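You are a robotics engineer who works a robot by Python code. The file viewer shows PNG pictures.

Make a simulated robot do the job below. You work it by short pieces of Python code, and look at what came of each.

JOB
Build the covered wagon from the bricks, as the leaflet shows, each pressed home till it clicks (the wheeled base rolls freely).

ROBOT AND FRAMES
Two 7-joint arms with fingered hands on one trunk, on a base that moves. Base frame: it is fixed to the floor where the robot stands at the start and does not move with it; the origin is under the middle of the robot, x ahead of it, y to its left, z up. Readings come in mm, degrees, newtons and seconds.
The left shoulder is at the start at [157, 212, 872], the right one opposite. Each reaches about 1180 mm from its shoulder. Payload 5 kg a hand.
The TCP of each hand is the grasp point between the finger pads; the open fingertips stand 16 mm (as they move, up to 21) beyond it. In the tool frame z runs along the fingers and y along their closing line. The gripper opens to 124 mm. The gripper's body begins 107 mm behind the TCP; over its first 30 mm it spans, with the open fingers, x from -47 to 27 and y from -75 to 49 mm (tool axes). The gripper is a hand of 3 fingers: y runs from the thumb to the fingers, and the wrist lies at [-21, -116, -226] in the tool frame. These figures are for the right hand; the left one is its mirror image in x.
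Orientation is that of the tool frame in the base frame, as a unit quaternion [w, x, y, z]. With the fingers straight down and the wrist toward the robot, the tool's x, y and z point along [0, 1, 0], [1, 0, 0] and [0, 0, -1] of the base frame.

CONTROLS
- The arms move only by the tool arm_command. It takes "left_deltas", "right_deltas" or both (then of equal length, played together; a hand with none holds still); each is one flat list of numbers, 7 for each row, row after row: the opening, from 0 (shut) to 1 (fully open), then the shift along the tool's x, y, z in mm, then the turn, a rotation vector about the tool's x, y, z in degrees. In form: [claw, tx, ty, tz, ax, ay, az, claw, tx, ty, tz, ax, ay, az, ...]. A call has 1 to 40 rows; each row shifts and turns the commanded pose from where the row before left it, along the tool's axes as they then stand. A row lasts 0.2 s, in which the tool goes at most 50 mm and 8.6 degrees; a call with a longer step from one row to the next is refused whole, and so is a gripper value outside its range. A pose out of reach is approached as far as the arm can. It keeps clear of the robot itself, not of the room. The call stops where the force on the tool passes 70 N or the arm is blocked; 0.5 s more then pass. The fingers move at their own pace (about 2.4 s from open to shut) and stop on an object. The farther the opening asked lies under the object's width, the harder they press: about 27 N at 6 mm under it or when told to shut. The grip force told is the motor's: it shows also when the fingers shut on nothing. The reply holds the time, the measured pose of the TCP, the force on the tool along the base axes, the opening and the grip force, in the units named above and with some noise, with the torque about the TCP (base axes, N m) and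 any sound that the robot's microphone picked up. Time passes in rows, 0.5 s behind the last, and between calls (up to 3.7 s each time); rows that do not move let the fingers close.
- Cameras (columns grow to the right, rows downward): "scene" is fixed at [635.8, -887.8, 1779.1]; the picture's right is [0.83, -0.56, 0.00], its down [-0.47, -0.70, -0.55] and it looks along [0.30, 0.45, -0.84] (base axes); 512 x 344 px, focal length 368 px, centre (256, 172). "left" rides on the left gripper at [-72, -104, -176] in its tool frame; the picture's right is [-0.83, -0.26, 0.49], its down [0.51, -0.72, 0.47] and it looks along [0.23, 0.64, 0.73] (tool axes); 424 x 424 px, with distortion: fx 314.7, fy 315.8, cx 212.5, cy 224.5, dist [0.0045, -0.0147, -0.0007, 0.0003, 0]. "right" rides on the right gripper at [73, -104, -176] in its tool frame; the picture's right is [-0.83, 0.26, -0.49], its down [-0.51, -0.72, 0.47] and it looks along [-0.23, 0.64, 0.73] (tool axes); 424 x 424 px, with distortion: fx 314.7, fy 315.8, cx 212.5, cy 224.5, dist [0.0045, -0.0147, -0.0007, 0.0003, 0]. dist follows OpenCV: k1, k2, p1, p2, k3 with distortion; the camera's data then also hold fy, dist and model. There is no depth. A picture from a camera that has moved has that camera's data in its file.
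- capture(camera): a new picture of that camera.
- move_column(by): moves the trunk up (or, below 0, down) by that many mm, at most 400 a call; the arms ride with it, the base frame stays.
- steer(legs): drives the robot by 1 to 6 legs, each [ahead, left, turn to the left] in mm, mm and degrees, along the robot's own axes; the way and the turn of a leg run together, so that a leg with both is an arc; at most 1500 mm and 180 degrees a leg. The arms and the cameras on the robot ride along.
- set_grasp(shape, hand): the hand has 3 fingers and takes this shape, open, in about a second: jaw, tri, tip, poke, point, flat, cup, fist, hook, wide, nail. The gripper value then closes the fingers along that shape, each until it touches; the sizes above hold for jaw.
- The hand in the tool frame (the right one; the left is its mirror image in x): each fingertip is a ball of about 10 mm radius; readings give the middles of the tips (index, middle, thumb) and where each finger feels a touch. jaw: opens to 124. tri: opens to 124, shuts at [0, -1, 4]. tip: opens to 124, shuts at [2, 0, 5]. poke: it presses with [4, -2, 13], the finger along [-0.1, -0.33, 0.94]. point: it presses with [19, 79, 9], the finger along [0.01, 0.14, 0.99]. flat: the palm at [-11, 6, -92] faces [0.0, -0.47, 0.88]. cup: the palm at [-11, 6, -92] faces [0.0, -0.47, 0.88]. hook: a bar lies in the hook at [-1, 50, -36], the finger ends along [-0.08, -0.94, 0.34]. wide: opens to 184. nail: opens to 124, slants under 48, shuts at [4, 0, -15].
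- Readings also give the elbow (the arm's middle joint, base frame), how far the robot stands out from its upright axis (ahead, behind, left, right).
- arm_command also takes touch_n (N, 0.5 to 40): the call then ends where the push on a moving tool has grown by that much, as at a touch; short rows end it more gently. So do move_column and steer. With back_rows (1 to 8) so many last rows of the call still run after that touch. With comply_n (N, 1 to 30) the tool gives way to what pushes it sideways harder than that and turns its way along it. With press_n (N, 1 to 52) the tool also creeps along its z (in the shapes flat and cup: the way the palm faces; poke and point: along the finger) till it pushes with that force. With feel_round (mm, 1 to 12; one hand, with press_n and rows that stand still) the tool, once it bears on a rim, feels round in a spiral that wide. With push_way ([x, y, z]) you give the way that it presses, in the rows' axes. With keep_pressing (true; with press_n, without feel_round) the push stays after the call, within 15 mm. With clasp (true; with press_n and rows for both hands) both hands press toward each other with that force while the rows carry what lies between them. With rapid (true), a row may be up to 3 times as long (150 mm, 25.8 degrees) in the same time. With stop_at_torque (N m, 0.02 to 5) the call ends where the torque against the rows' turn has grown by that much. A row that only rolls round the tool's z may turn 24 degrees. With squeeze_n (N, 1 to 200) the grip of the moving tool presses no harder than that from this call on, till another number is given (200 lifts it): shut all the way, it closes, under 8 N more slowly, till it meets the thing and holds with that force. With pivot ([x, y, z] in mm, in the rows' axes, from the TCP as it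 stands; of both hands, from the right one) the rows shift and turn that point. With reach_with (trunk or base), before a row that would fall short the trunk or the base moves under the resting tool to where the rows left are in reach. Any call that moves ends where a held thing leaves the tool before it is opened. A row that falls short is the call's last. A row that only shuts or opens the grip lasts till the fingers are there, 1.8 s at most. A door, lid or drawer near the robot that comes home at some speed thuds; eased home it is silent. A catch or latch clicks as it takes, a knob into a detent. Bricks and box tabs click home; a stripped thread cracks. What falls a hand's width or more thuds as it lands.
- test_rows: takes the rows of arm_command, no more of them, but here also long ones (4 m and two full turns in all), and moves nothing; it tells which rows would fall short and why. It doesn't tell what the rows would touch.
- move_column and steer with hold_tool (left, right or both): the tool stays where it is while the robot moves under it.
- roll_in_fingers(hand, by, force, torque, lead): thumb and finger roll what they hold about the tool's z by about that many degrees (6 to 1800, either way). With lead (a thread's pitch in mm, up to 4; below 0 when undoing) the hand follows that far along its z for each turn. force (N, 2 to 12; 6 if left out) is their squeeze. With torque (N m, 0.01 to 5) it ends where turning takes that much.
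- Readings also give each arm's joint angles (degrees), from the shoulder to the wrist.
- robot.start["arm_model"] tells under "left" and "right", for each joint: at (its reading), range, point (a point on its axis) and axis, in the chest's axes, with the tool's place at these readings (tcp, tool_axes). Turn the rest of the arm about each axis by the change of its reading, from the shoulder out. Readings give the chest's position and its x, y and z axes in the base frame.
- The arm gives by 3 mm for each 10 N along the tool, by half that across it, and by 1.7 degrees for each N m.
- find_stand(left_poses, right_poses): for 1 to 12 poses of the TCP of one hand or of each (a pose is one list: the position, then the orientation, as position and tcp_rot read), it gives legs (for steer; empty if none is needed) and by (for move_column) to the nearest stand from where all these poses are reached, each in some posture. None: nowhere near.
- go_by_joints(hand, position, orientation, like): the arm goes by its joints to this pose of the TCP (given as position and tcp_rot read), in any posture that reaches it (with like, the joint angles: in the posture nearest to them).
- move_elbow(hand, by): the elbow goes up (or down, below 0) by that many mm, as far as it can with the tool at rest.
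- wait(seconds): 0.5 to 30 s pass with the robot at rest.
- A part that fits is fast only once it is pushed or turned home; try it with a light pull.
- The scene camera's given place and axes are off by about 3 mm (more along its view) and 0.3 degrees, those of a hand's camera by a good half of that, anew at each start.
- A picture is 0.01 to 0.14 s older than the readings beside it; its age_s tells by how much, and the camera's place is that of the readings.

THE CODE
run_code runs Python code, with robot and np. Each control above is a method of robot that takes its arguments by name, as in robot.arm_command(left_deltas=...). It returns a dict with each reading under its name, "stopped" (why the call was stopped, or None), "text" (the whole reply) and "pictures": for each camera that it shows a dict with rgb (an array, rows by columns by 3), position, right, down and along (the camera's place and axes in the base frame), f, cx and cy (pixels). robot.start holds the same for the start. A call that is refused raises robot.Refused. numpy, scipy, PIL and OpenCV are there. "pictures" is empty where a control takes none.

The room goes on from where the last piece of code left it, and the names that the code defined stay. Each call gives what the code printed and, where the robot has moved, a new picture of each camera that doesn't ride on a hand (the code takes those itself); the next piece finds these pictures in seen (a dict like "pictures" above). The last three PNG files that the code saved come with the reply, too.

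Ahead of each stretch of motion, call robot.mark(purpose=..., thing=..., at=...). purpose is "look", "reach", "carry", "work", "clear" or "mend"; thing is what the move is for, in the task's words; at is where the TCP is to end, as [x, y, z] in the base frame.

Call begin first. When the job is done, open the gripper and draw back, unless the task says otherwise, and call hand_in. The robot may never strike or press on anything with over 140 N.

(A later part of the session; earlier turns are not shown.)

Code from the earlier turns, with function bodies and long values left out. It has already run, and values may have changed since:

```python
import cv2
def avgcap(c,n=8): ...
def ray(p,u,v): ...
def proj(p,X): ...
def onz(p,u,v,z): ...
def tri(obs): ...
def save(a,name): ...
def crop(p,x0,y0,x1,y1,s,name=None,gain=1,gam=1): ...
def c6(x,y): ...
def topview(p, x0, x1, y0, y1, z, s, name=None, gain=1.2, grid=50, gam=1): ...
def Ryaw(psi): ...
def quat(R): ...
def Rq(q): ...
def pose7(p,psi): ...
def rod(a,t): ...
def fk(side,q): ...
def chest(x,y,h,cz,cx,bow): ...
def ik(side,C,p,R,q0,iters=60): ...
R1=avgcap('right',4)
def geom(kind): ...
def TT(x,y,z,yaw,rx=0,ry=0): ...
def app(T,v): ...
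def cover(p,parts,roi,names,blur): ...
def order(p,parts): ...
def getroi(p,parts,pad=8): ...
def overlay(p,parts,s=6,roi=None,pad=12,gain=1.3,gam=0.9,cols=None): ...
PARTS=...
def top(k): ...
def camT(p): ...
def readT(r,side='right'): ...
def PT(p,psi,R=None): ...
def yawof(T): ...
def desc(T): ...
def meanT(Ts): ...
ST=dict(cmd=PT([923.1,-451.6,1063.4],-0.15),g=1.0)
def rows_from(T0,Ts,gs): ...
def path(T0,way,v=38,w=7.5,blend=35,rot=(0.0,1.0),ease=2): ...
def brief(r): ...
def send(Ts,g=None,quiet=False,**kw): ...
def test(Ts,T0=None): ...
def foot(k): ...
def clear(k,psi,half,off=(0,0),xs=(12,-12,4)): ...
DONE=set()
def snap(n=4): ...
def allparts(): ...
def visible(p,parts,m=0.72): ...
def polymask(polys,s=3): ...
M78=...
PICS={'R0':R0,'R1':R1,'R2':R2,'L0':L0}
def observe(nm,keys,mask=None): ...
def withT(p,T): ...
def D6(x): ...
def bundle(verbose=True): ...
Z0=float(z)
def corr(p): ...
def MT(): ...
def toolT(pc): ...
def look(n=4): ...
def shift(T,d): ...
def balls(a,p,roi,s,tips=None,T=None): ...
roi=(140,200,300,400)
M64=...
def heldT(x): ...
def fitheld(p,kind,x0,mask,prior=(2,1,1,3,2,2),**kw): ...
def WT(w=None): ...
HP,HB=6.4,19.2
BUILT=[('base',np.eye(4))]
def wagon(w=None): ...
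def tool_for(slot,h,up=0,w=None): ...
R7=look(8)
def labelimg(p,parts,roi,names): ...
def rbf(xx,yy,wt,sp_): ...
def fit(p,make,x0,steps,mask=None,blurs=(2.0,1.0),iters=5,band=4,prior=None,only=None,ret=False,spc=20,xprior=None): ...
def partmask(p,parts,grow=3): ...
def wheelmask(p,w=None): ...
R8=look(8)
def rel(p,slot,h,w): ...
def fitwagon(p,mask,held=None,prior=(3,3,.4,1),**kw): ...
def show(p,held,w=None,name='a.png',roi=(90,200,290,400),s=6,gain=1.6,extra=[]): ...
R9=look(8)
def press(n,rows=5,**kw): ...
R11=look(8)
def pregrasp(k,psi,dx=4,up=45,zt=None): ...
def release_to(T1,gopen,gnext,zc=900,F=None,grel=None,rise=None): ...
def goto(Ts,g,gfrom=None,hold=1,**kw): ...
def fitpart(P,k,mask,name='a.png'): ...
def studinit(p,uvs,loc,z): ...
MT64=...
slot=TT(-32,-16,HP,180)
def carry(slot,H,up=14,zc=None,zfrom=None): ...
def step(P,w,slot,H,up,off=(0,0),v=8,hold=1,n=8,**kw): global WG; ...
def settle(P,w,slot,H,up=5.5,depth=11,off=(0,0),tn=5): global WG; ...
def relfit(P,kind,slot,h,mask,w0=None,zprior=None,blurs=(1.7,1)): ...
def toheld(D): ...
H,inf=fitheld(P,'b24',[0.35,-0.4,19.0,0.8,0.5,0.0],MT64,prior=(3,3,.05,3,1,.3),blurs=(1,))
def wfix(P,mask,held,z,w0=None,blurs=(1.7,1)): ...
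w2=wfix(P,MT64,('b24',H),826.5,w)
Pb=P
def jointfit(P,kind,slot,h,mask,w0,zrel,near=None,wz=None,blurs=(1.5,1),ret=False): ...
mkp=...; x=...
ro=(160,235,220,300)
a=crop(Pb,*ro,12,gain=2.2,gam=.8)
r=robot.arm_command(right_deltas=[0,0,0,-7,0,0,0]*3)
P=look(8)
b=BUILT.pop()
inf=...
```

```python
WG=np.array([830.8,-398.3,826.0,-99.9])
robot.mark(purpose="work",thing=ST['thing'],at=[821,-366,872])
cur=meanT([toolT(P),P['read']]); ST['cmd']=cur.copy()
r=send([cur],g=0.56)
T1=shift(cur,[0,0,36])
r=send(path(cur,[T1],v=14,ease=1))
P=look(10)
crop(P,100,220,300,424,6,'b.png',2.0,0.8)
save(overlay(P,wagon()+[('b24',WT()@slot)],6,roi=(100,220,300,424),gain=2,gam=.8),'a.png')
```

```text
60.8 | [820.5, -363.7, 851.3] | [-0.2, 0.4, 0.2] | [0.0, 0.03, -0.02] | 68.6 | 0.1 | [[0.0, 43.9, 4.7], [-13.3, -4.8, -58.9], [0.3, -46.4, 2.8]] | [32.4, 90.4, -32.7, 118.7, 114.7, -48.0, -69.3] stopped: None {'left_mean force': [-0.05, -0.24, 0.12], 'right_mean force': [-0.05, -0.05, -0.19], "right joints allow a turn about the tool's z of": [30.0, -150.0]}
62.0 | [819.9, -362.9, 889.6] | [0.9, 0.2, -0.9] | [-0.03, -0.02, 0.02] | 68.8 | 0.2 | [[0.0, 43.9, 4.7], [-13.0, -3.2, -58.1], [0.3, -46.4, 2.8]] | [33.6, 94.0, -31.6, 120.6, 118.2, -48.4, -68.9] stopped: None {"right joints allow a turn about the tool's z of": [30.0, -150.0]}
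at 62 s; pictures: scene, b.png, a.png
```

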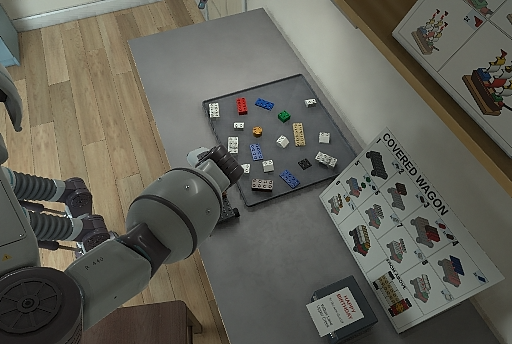

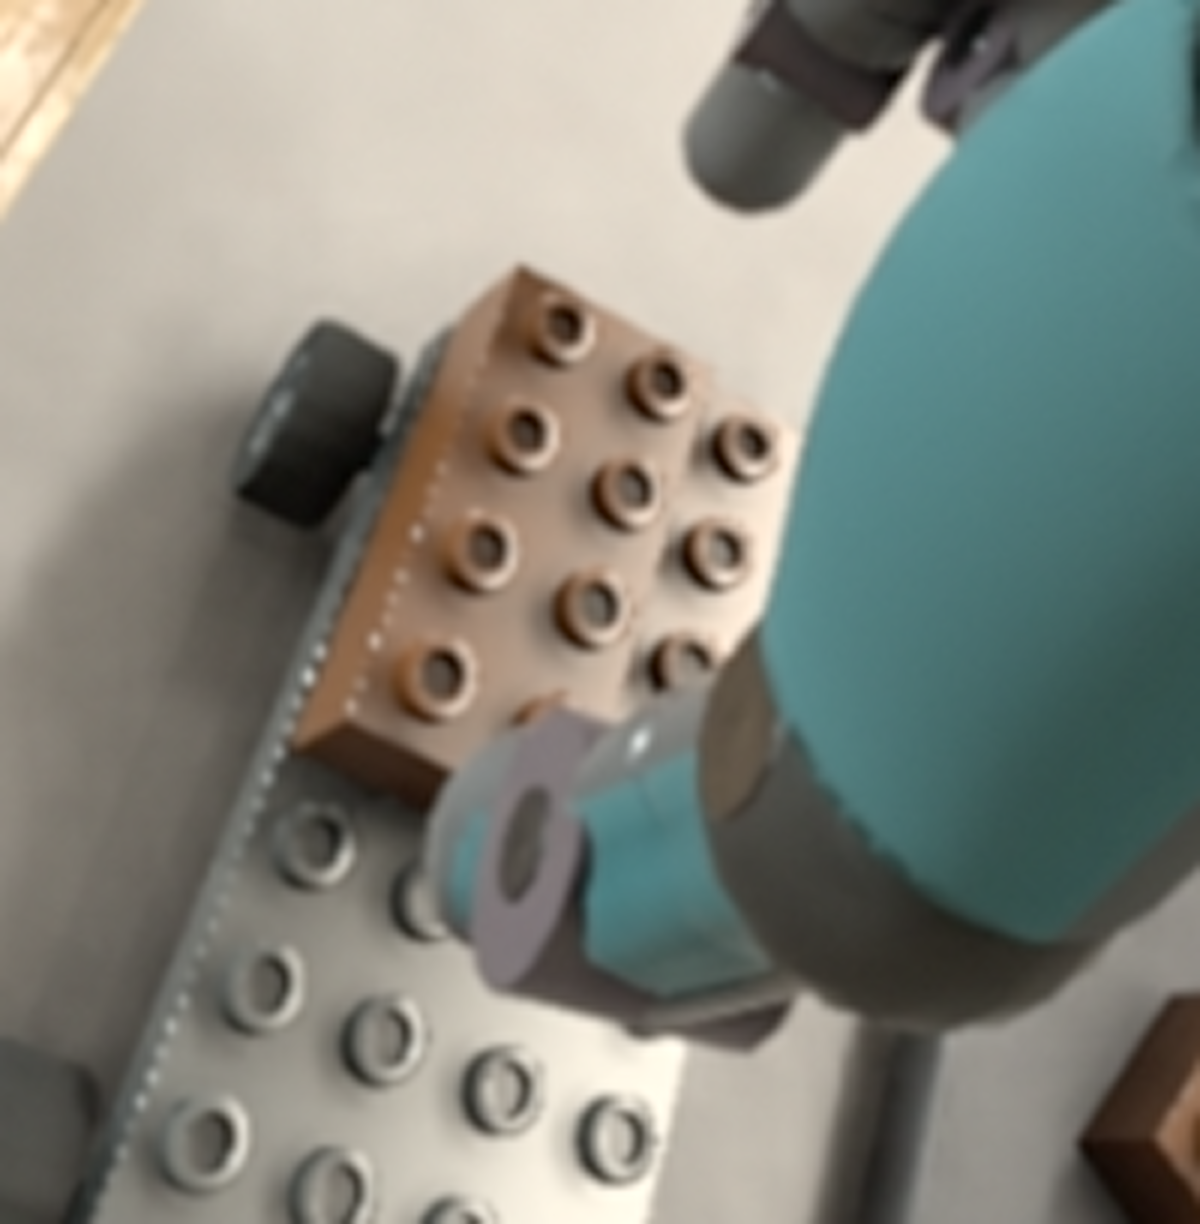

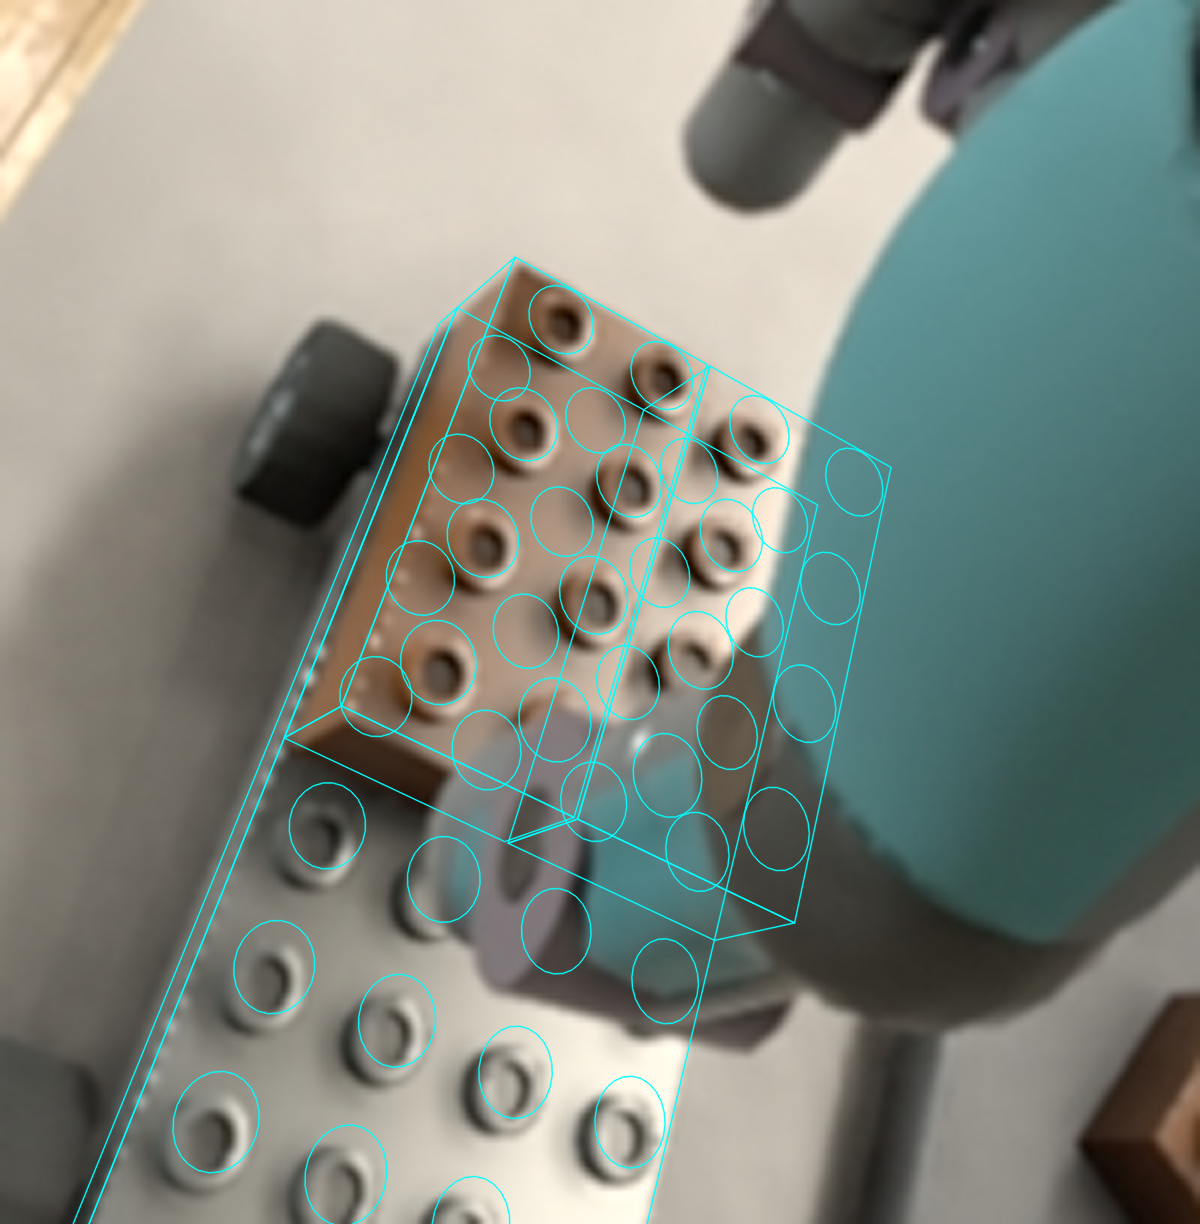

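```python
def proud(P,kind,slot,mask,w0=None,free=False,z0=2,blurs=(2.5,1.5,1)):
    w0=WG if w0 is None else w0
    if free:
        mkp=lambda x: wagon(x[:4])+[(kind,WT(x[:4])@TT(x[5],x[6],x[4],0)@slot@TT(0,0,0,x[7]))]; ex=[z0,0,0,0]; st=[.3,.25,.25,.5]; pr=[5,3,3,3]
    else:
        mkp=lambda x: wagon(x[:4])+[(kind,WT(x[:4])@TT(0,0,x[4],0)@slot)]; ex=[z0]; st=[.3]; pr=[5]
    x,inf=fit(P,mkp,list(w0)+ex,[.25,.25,.25,.3]+st,mask=mask&wheelmask(P,w0),blurs=blurs,iters=6,prior=[9,9,1,3]+pr)
    print('wagon',x[:4].round(2),'part up',x[4:].round(2),inf['sd'][4:],inf['rms']); return x
x=proud(P,'b24',slot,MT64); x2=proud(P,'b24',slot,MT64,x[:4],True,x[4],(1,))
WG=x[:4].copy(); ST['cmd']=toolT(P)
c=app(WT()@slot,[0,0,HB+x[4]]); T1=PT(c+[0,0,4.5+7.5+4.5+7]+Ryaw(80.1)@[-1,1,0],80.1); print(desc(T1),desc(ST['cmd']))
r=send([T1,T1],g=0.1) if np.linalg.norm(T1[:3,3]-ST['cmd'][:3,3])<0 else None
```

```text
wagon [ 830.39 -400.21  825.7   -99.64] part up [3.02] [0.12] 8.9
wagon [ 830.57 -400.18  825.51  -99.69] part up [ 2.5  -0.33  0.03  0.27] [0.26 0.13 0.11 0.13] 8.9
[ 821.13 -365.17  877.82   80.1     0.      0.  ] [ 8.1975e+02 -3.6413e+02  8.8778e+02  7.9650e+01  3.7000e-01 -1.3000e-01]
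at 62 s; pictures: none, as the robot has not moved
```

```python
Ts=path(ST['cmd'],[T1],v=2.5,w=3,ease=1); r=send(Ts,g=0.1); print(len(Ts))
Pq=look(4)
r=press(36,rows=6)
P=look(6)
save(np.hstack([balls(overlay(p,[],5,roi=roi,gain=2),p,roi,5) for p in(Pq,P)]),'a.png')
```

```text
63.7 | [821.4, -364.5, 880.4] | [0.4, 0.3, -0.2] | [-0.01, -0.03, -0.01] | 12.1 | 0.1 | [[3.3, 11.7, 5.3], [-12.8, -4.2, -57.9], [0.6, -13.8, 3.7]] | [33.3, 92.9, -31.9, 119.5, 118.3, -48.6, -70.6] stopped: None {"right joints allow a turn about the tool's z of": [30.0, -150.0]}
6
65.4 | [823.4, -363.5, 867.2] | [0.8, -0.8, 32.5] | [0.05, 0.07, -0.06] | 12.1 | 2.2 | [[3.0, 12.5, 3.6], [-13.4, -4.9, -67.7], [0.8, -11.9, 2.3]] | [32.9, 91.0, -31.9, 118.4, 116.7, -49.0, -70.2] stopped: None {'left_mean force': [0.19, 0.0, -0.1], 'right_mean force': [0.24, 0.15, 17.91], 'right_touch': [[4.6, 12.9, 14.0], None, [-1.6, -11.8, 12.3]], "right joints allow a turn about the tool's z of": [30.0, -150.0], 'heard': 'click'}
at 65 s; pictures: scene, a.png
```

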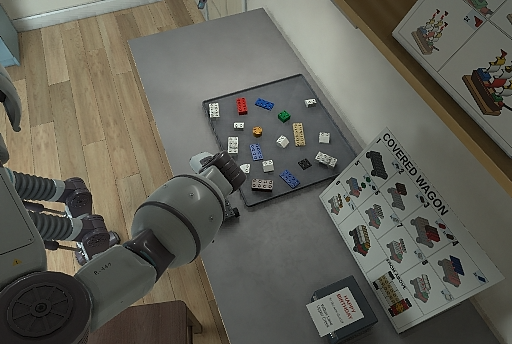

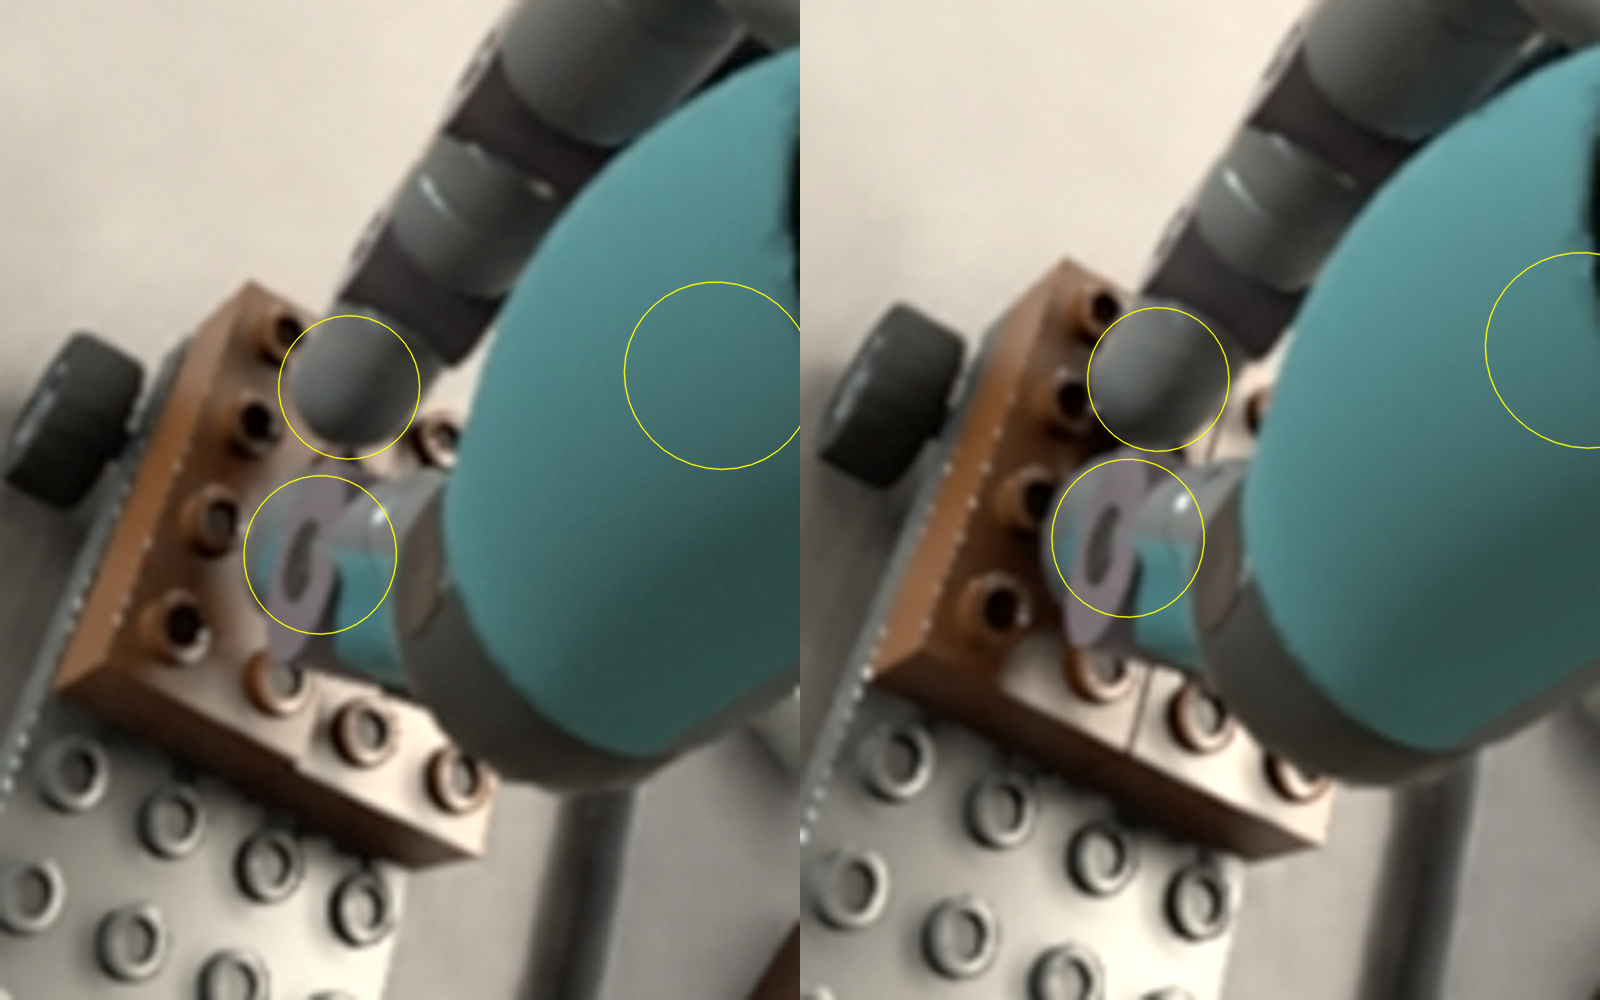

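```python
BUILT.append(('b24',slot.copy())); DONE.add('brown1')
def leave(T1,g,thing,gopen=None,zc=900,k=2.0,rise=None,at=None):
    """unload, (open,) rise and go to T1 in one flow"""
    F=ST['r']['right_contact_force'][2]; cur=ST.pop('now',None); cur=readT(ST['r']) if cur is None else cur; d=max(F,0)/k; n=2 if d>5 else 1
    ST['cmd']=shift(cur,[0,0,-d]); pre=[shift(cur,[0,0,-d+d*(i+1)/n]) for i in range(n)]
    p0=cur[:3,3]; p1=T1[:3,3]; zc=max(zc,p0[2]+38)
    Ts=path(cur,[[p0[0],p0[1],zc],[p1[0],p1[1],max(zc if rise is None else rise,p1[2]+12)],T1],blend=25,rot=(0.1,0.92))
    t=test([cur]+Ts,cur)
    if not t.startswith('every row'): print(t); raise RuntimeError('reach')
    robot.mark(purpose="clear",thing=ST['thing'],at=[round(p0[0]),round(p0[1]),round(zc)])
    if gopen is not None: send(pre+[cur],g=[ST['g']]*n+[gopen],quiet=True); pre=[]
    ST['thing']=thing
    robot.mark(purpose="reach",thing=thing,at=[round(float(v)) for v in (T1[:3,3]-[0,0,45] if at is None else at)])
    Ts=pre+Ts+[Ts[-1]]; m=len(pre)+(2 if gopen is not None else 1)
    send(Ts,g=[ST['g']]*m+[g]*(len(Ts)-m)); P=look(6); print('aim',desc(T1),'is',desc(toolT(P))); return P
ST['now']=meanT([toolT(P),P['read']])
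print(clear('brown3',-39.7,36,xs=(0,0,0)))
P=leave(pregrasp('brown3',-39.7,dx=-0.5),0.57,'third brown 2x4 brick')
x=fitpart(P,'brown3',M78)
crop(P,0,0,424,424,3,'b.png',1.5);
```

```text
[('i', np.float64(25.7), 'blue3'), ('m', np.float64(25.7), 'blue3'), ('t', np.float64(27.1), 's6')]
70.3 | [974.6, -423.0, 870.6] | [0.1, 0.2, -0.1] | [0.01, 0.0, 0.02] | 69.8 | 0.1 | [[-0.4, 44.9, 4.5], [-11.8, -3.5, -57.4], [1.1, -47.0, 3.7]] | [39.6, 66.2, -24.5, 121.3, 29.9, -86.8, 77.4] stopped: None {"right joints allow a turn about the tool's z of": [90.0, -240.0]}
aim [ 976.99 -421.95  868.45  -39.7     0.      0.  ] is [ 9.7459e+02 -4.2291e+02  8.7061e+02 -3.9850e+01  9.0000e-02 -9.0000e-02]
brown3 [ 977.3 -421.6  -39.7] -> [ 977.48 -423.04  -39.7 ] [0.03 0.04 0.1 ] 3.9
at 70 s; pictures: scene, a.png, b.png
```

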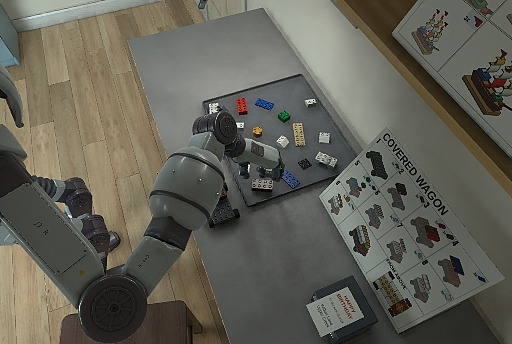

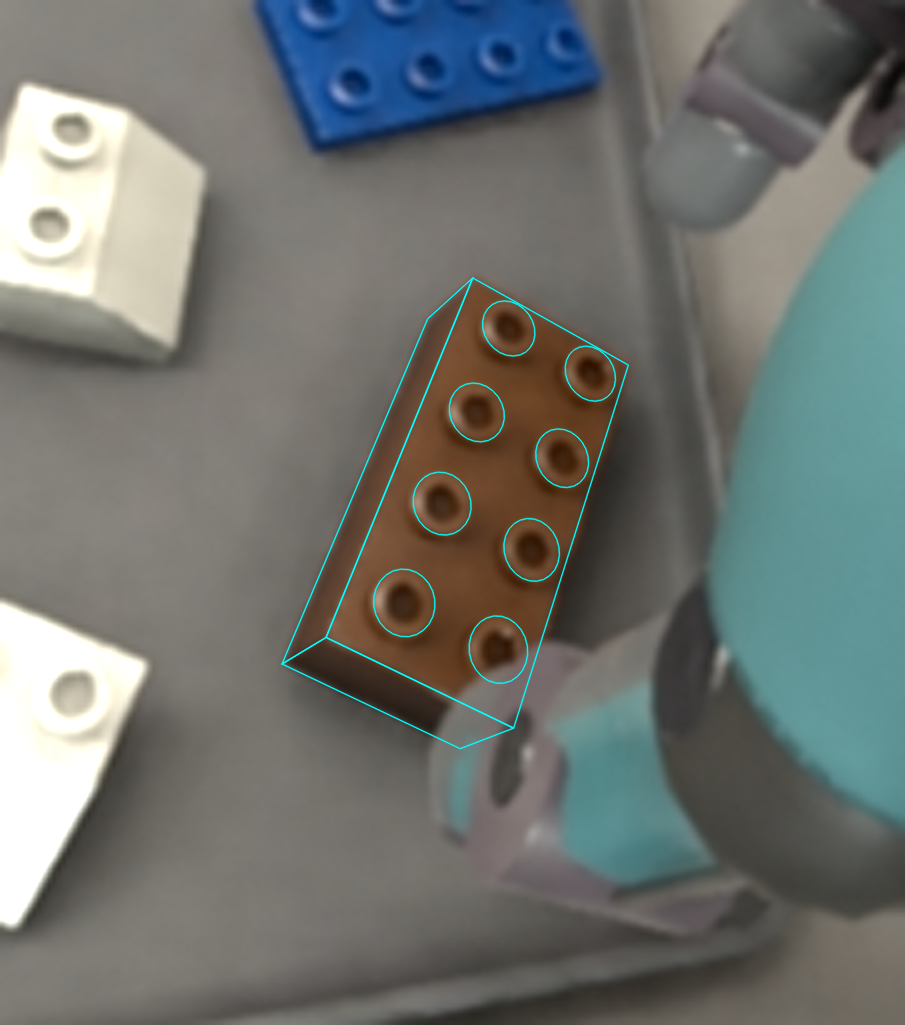

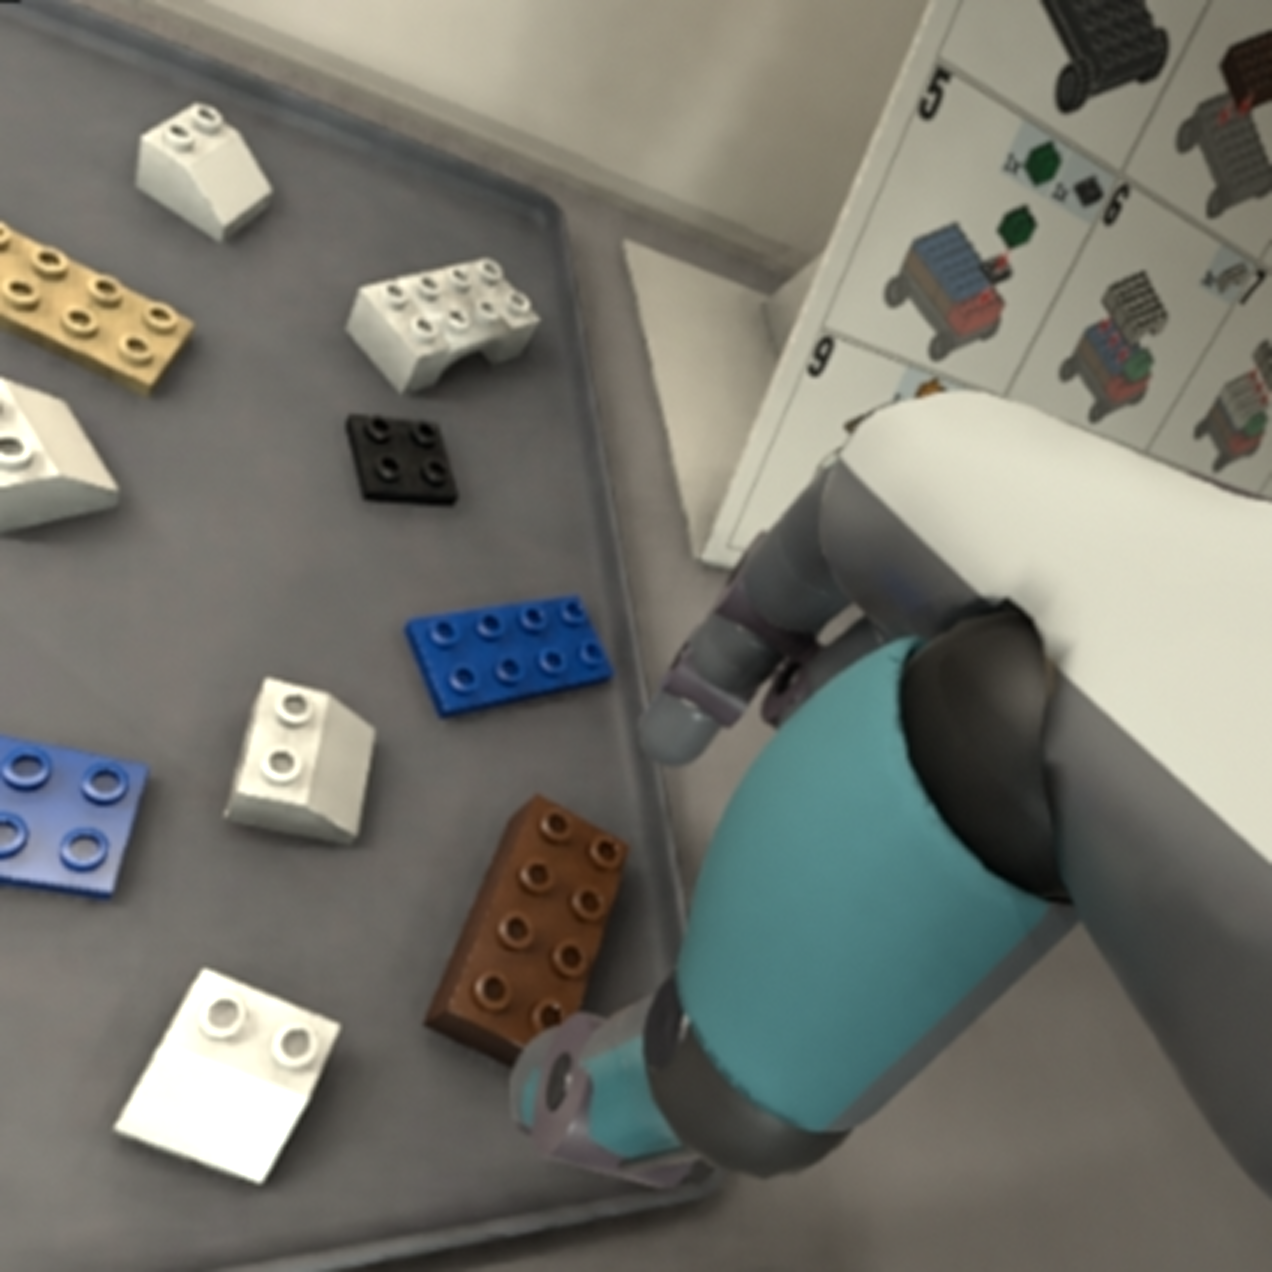

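```python
P3=P; PICS['R12']=P['raw']
Zs=Z0
observe('R12',['brown3','s5','s6','blue3','black','arch3','s2'],M78)
m,z,xy,e=bundle()
print({k:(xy[k]-PARTS[k][1:3]).round(1).tolist() for k in xy if k not in DONE})
a=topview(P,880,1300,-560,-300,812,3.2,None,gain=1.6,grid=20); b=topview(corr(R1),880,1300,-560,-300,812,3.2,None,gain=1.6,grid=20)
save(np.hstack([a,b]),'a.png')
```

```text
mount [-0.19 -0.21 -1.08 -0.09  0.29 -0.03] [1.13 1.07 1.5  0.09 0.1  0.1 ] left [ 1.34 -0.2   0.35 -0.19  0.16  0.07] z 804.58 2.1 
 {'L0': [0.03, -0.01, 0.01, -0.01, 0.01, 0.0], 'R0': [0.0, -0.02, 0.02, -0.02, 0.0, -0.0], 'R1': [0.2, -0.01, -0.06, 0.02, 0.03, 0.01], 'R12': [-0.13, 0.04, -0.03, -0.0, -0.01, -0.01], 'R2': [-0.05, -0.01, 0.04, -0.0, -0.01, -0.0]} rms px 0.9902310834945379
{'arch1': [-0.1, -0.8], 'arch2': [-0.4, -0.7], 'arch3': [-0.1, -1.0], 'black': [-0.2, -0.8], 'blue1': [-0.1, -1.0], 'blue2': [-0.3, -0.7], 'blue3': [-0.4, -0.7], 'brown3': [-0.4, -0.6], 'green': [-0.2, -1.0], 'red': [-0.1, -0.8], 's1': [-0.1, -1.1], 's2': [-0.1, -1.3], 's3': [-0.3, -0.8], 's4': [-0.2, -0.8], 's5': [-0.1, -0.7], 's6': [-0.6, -0.7], 'tan': [-0.1, -1.0], 'yellow': [-0.3, -0.8]}
at 70 s; pictures: a.png
```

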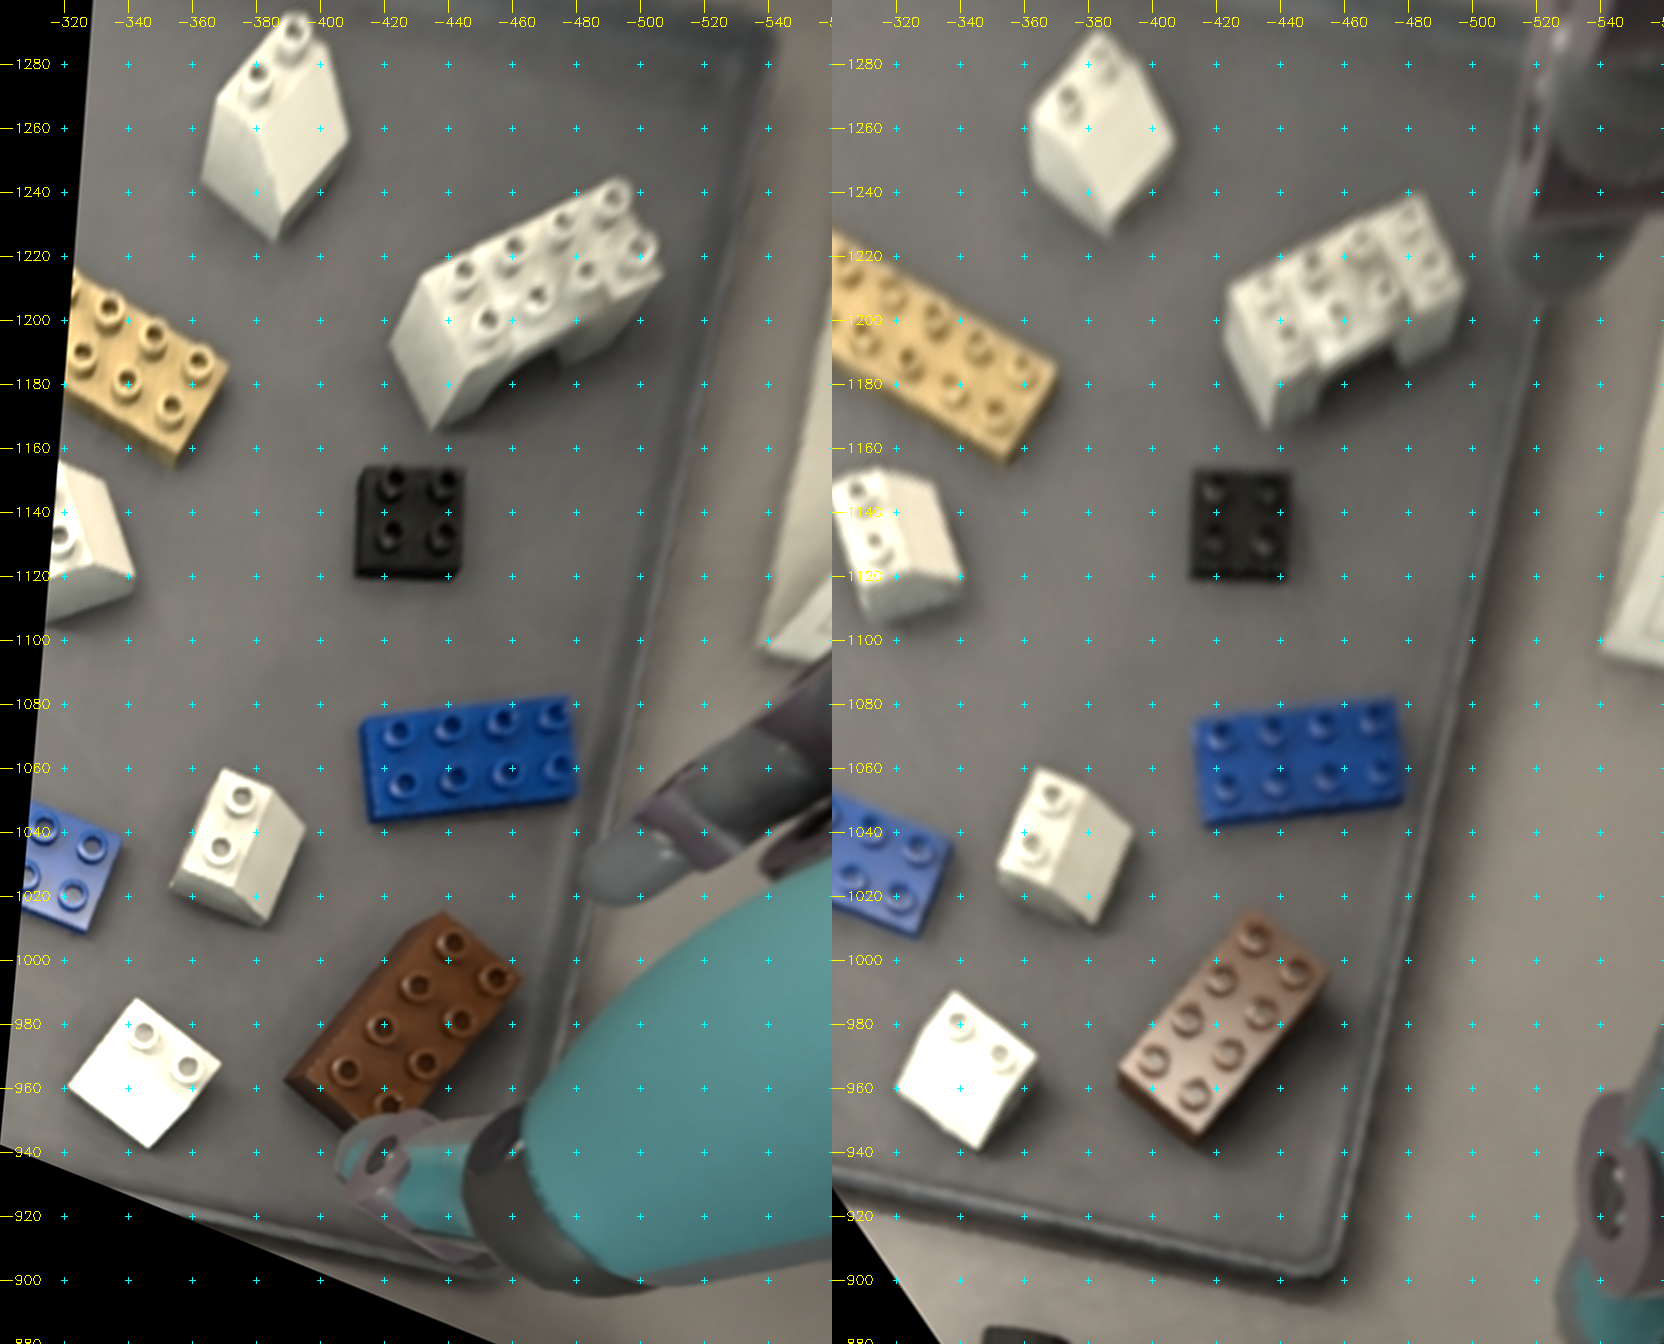

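```python
def pick(P,k,x,psi,zb,off=(0.5,-1.2),g=None,mask=MT64,rows=4,gclose=0.0,**kw):
    """off: where the part's middle is to lie in the tool frame"""
    PARTS[k][1:]=list(x); kind=PARTS[k][0]
    cur=toolT(P); cur[2,3]=(cur[2,3]+P['read'][2,3])/2; ST['cmd']=cur
    Tg=PT(np.array([x[0],x[1],Z0+zb])-Ryaw(psi)@[off[0],off[1],0],psi)
    r=send(path(cur,[Tg],v=14,ease=1),g=g,quiet=True); Pg=look(4); print('down',r['right_contact_force'],r['right_fingertips'])
    h0=toheld(np.linalg.inv(Tg)@TT(x[0],x[1],Z0,x[2])); hg=level(Pg,kind,h0,mask); return Pg,hg
def level(P,kind,h,mask,blurs=(2.5,1.5,1)):
    D=toolT(P)@heldT(h); x0=[*D[:3,3],np.degrees(np.arctan2(D[1,0],D[0,0]))]
    zf=Z0+toolT(P)[2,3]-(toolT(P)[2,3]+P['read'][2,3])/2; x0[2]=zf
    x,inf=fit(P,lambda x:[(kind,TT(*x))],x0,[.25,.25,.25,.5],mask=mask,blurs=blurs,iters=6,prior=[9,9,.02,9]); h1=toheld(np.linalg.inv(toolT(P))@TT(*x))
    x,inf2=fit(P,lambda x:[(kind,TT(*x))],x,[.25,.25,.25,.5],mask=mask,blurs=(1,),iters=8); h2=toheld(np.linalg.inv(toolT(P))@TT(*x))
    print('on tray: by height',h1.round(2),inf['rms'],'by scale',h2.round(2),inf2['rms']); return (h1+h2)/2
def shut(kind,h,mask=MT64,rows=4,g=0.0,**kw):
    r=send([ST['cmd']]*rows,g=g,**kw); P=look(6); h=level(P,kind,h+[0,0,2,0,0,0],mask); return P,h
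Pg,hg=pick(P,'brown3',x,x[2],17.0)
Pl,H=shut('b24',hg)
save(overlay(Pl,[('b24',toolT(Pl)@heldT(H))],5,roi=roi,gain=2),'a.png')
```

```text
down [0.0, 0.4, 3.2] [[-0.4, 44.9, 4.5], [-11.8, -3.5, -57.4], [1.1, -47.0, 3.7]]
on tray: by height [ 0.44 -1.13 17.17  0.06  0.14  0.22] 3.5 by scale [ 0.39 -1.1  17.28  0.11  0.14  0.22] 3.5
73.2 | [978.7, -423.7, 822.0] | [-2.1, 0.1, 9.6] | [-0.07, -0.13, -0.06] | 50.8 | 26.9 | [[-0.2, 33.9, 5.1], [-12.1, -3.7, -59.3], [0.3, -37.5, 3.8]] | [37.7, 64.2, -27.1, 117.9, 25.7, -82.7, 78.3] stopped: None {'left_mean force': [0.06, -0.13, 0.26], 'right_mean force': [-0.14, 0.29, 4.24], "right joints allow a turn about the tool's z of": [90.0, -240.0]}
on tray: by height [ 0.26 -0.36 17.81  0.47  0.06  0.16] 4.0 by scale [ 0.18 -0.26 17.96  0.43  0.06  0.16] 4.0
at 73 s; pictures: scene, a.png
```

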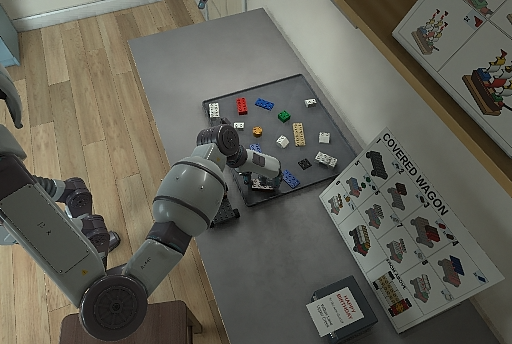

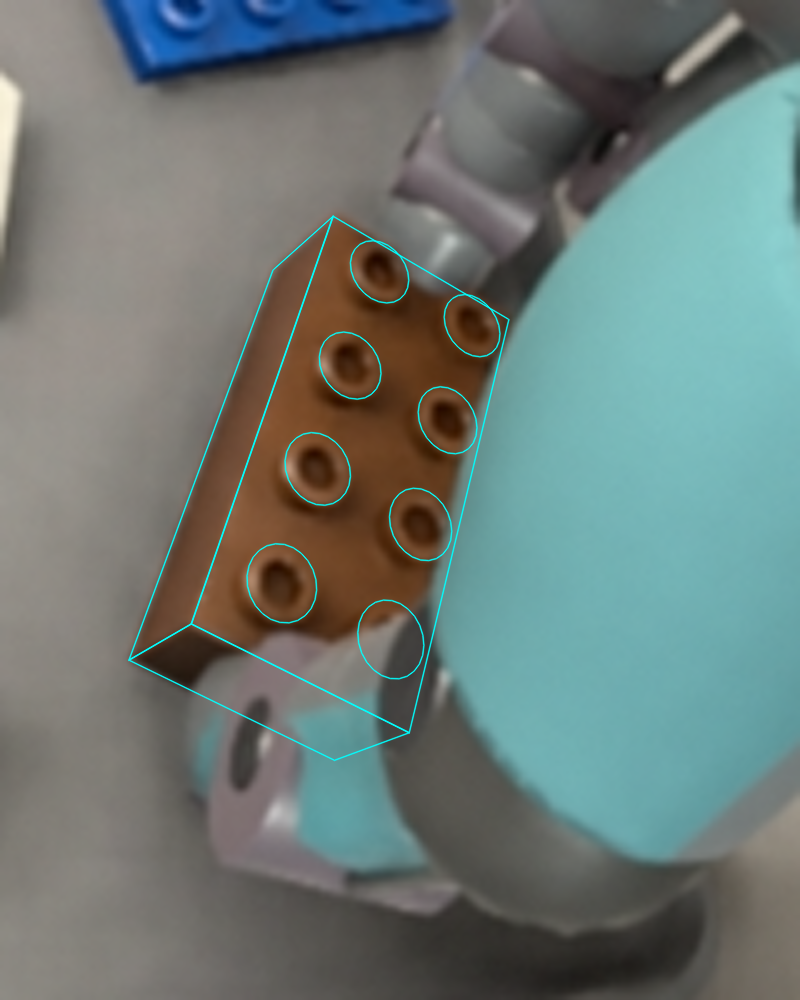

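```python
slot=TT(16,0,HP,90); WG=np.array([830.5,-399.5,825.8,-99.7])
ST['cmd']=shift(toolT(Pl),[0,0,-2])
P=carry(TT(1.5,0,0,0)@slot,H,up=29)
def held(P,kind,H,mask=MT64,pz=.6,pr=(1.0,.3),blurs=(1.5,1)):
    h,inf=fitheld(P,kind,H,mask,prior=(3,3,pz,3,pr[0],pr[1]),blurs=blurs); print('held',h.round(2),inf['rms']); return h
h=held(P,'b24',H)
w,inf=fitwagon(P,MT64,('b24',h),prior=(4,4,1,2),blurs=(3,1.7,1)); print(w.round(2),inf['sd'],inf['rms'],'rel',rel(P,slot,h,w))
show(P,('b24',h),w,roi=(60,180,290,424),s=5)
```

```text
76.0 | [828.5, -417.3, 880.0] | [0.1, -1.3, 0.6] | [-0.03, -0.03, 0.01] | 47.8 | 26.8 | [[-0.7, 33.2, 5.3], [-11.8, -3.4, -70.9], [0.4, -36.6, 4.7]] | [30.3, 105.3, -41.5, 136.8, 26.0, -42.2, 88.4] stopped: None {'right_touch': [[-0.1, 30.3, 4.8], None, [0.7, -32.8, 4.5]], "right joints allow a turn about the tool's z of": [110.0, -360.0]}
aim [ 8.2777e+02 -4.1699e+02  8.7909e+02 -1.0150e+01 -1.6000e-01 -6.0000e-02] is [ 8.2833e+02 -4.1677e+02  8.8004e+02 -1.0130e+01  1.4000e-01  2.0000e-01]
held [ 0.09 -0.3  17.37 -0.14 -1.    0.04] 6.3
[ 830.85 -401.1   826.34 -100.84] [0.06 0.03 0.12 0.05] 7.6 rel [-0.29  0.12 29.94 -0.18 -0.8   0.57]
at 76 s; pictures: scene, a.png
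```

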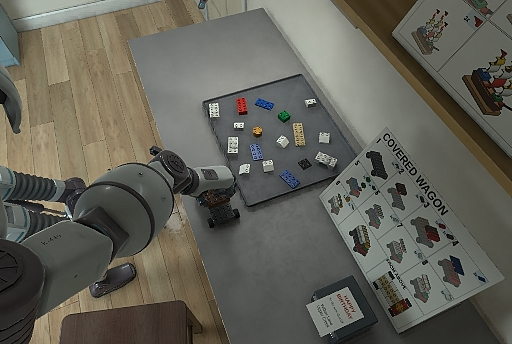

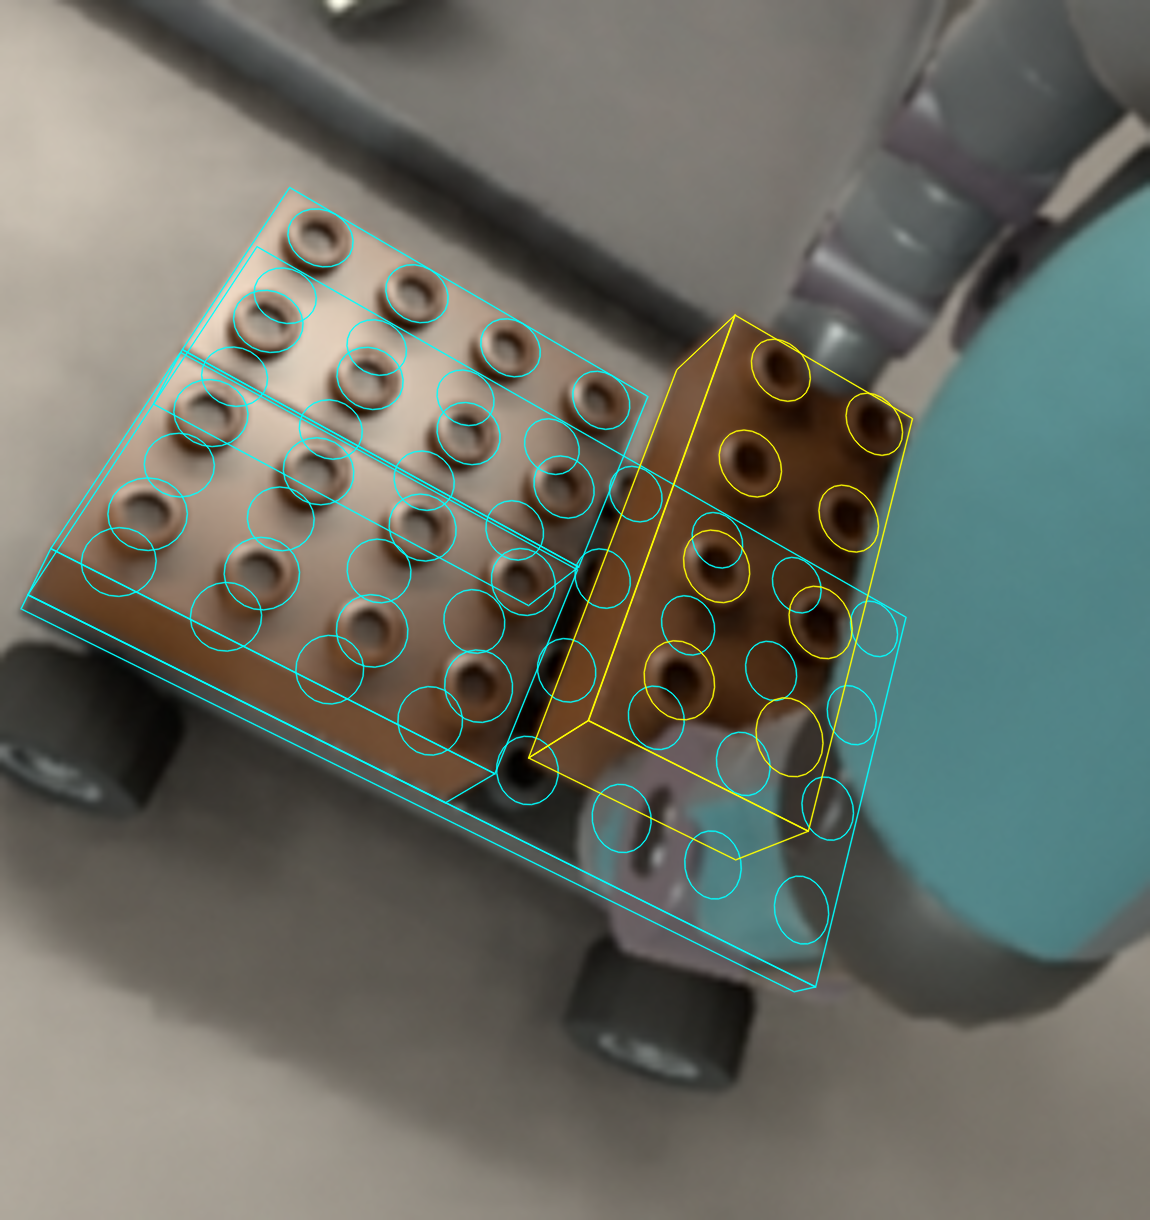

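```python
H=h.copy()
P=step(P,w,slot,H,7.5,off=(1.4,0),v=10,hold=0,touch_n=5)
def meas(P,kind,slot,H,mask=MT64,**kw):
    h=held(P,kind,H,mask,**kw)
    w,inf=fitwagon(P,mask,(kind,h),prior=(4,4,1,2),blurs=(2.5,1.5,1)); print('wagon',w.round(2),inf['rms'],'rel',rel(P,slot,h,w),'dz read',(P['read'][2,3]-toolT(P)[2,3]).round(1)); return h,w
h,w=meas(P,'b24',slot,H)
show(P,('b24',h),w,roi=(60,180,290,424),s=5)
```

```text
77.4 | [828.8, -419.5, 857.7] | [0.2, -0.1, 0.0] | [-0.03, 0.02, -0.02] | 47.8 | 27.3 | [[-0.7, 33.2, 5.3], [-11.8, -3.4, -70.9], [0.4, -36.6, 4.7]] | [30.1, 103.0, -43.6, 135.3, 22.3, -41.9, 90.2] stopped: None {'right_touch': [[0.4, 31.0, 5.6], None, [-0.6, -33.3, 4.0]], "right joints allow a turn about the tool's z of": [110.0, -330.0]}
held [-0.53 -0.41 17.09 -0.3  -2.74  0.03] 5.5
wagon [ 830.79 -402.49  827.04 -100.81] 8.1 rel [ 2.06  0.69  6.62  0.05 -1.78 -0.18] dz read 0.5
at 77 s; pictures: scene, a.png
```

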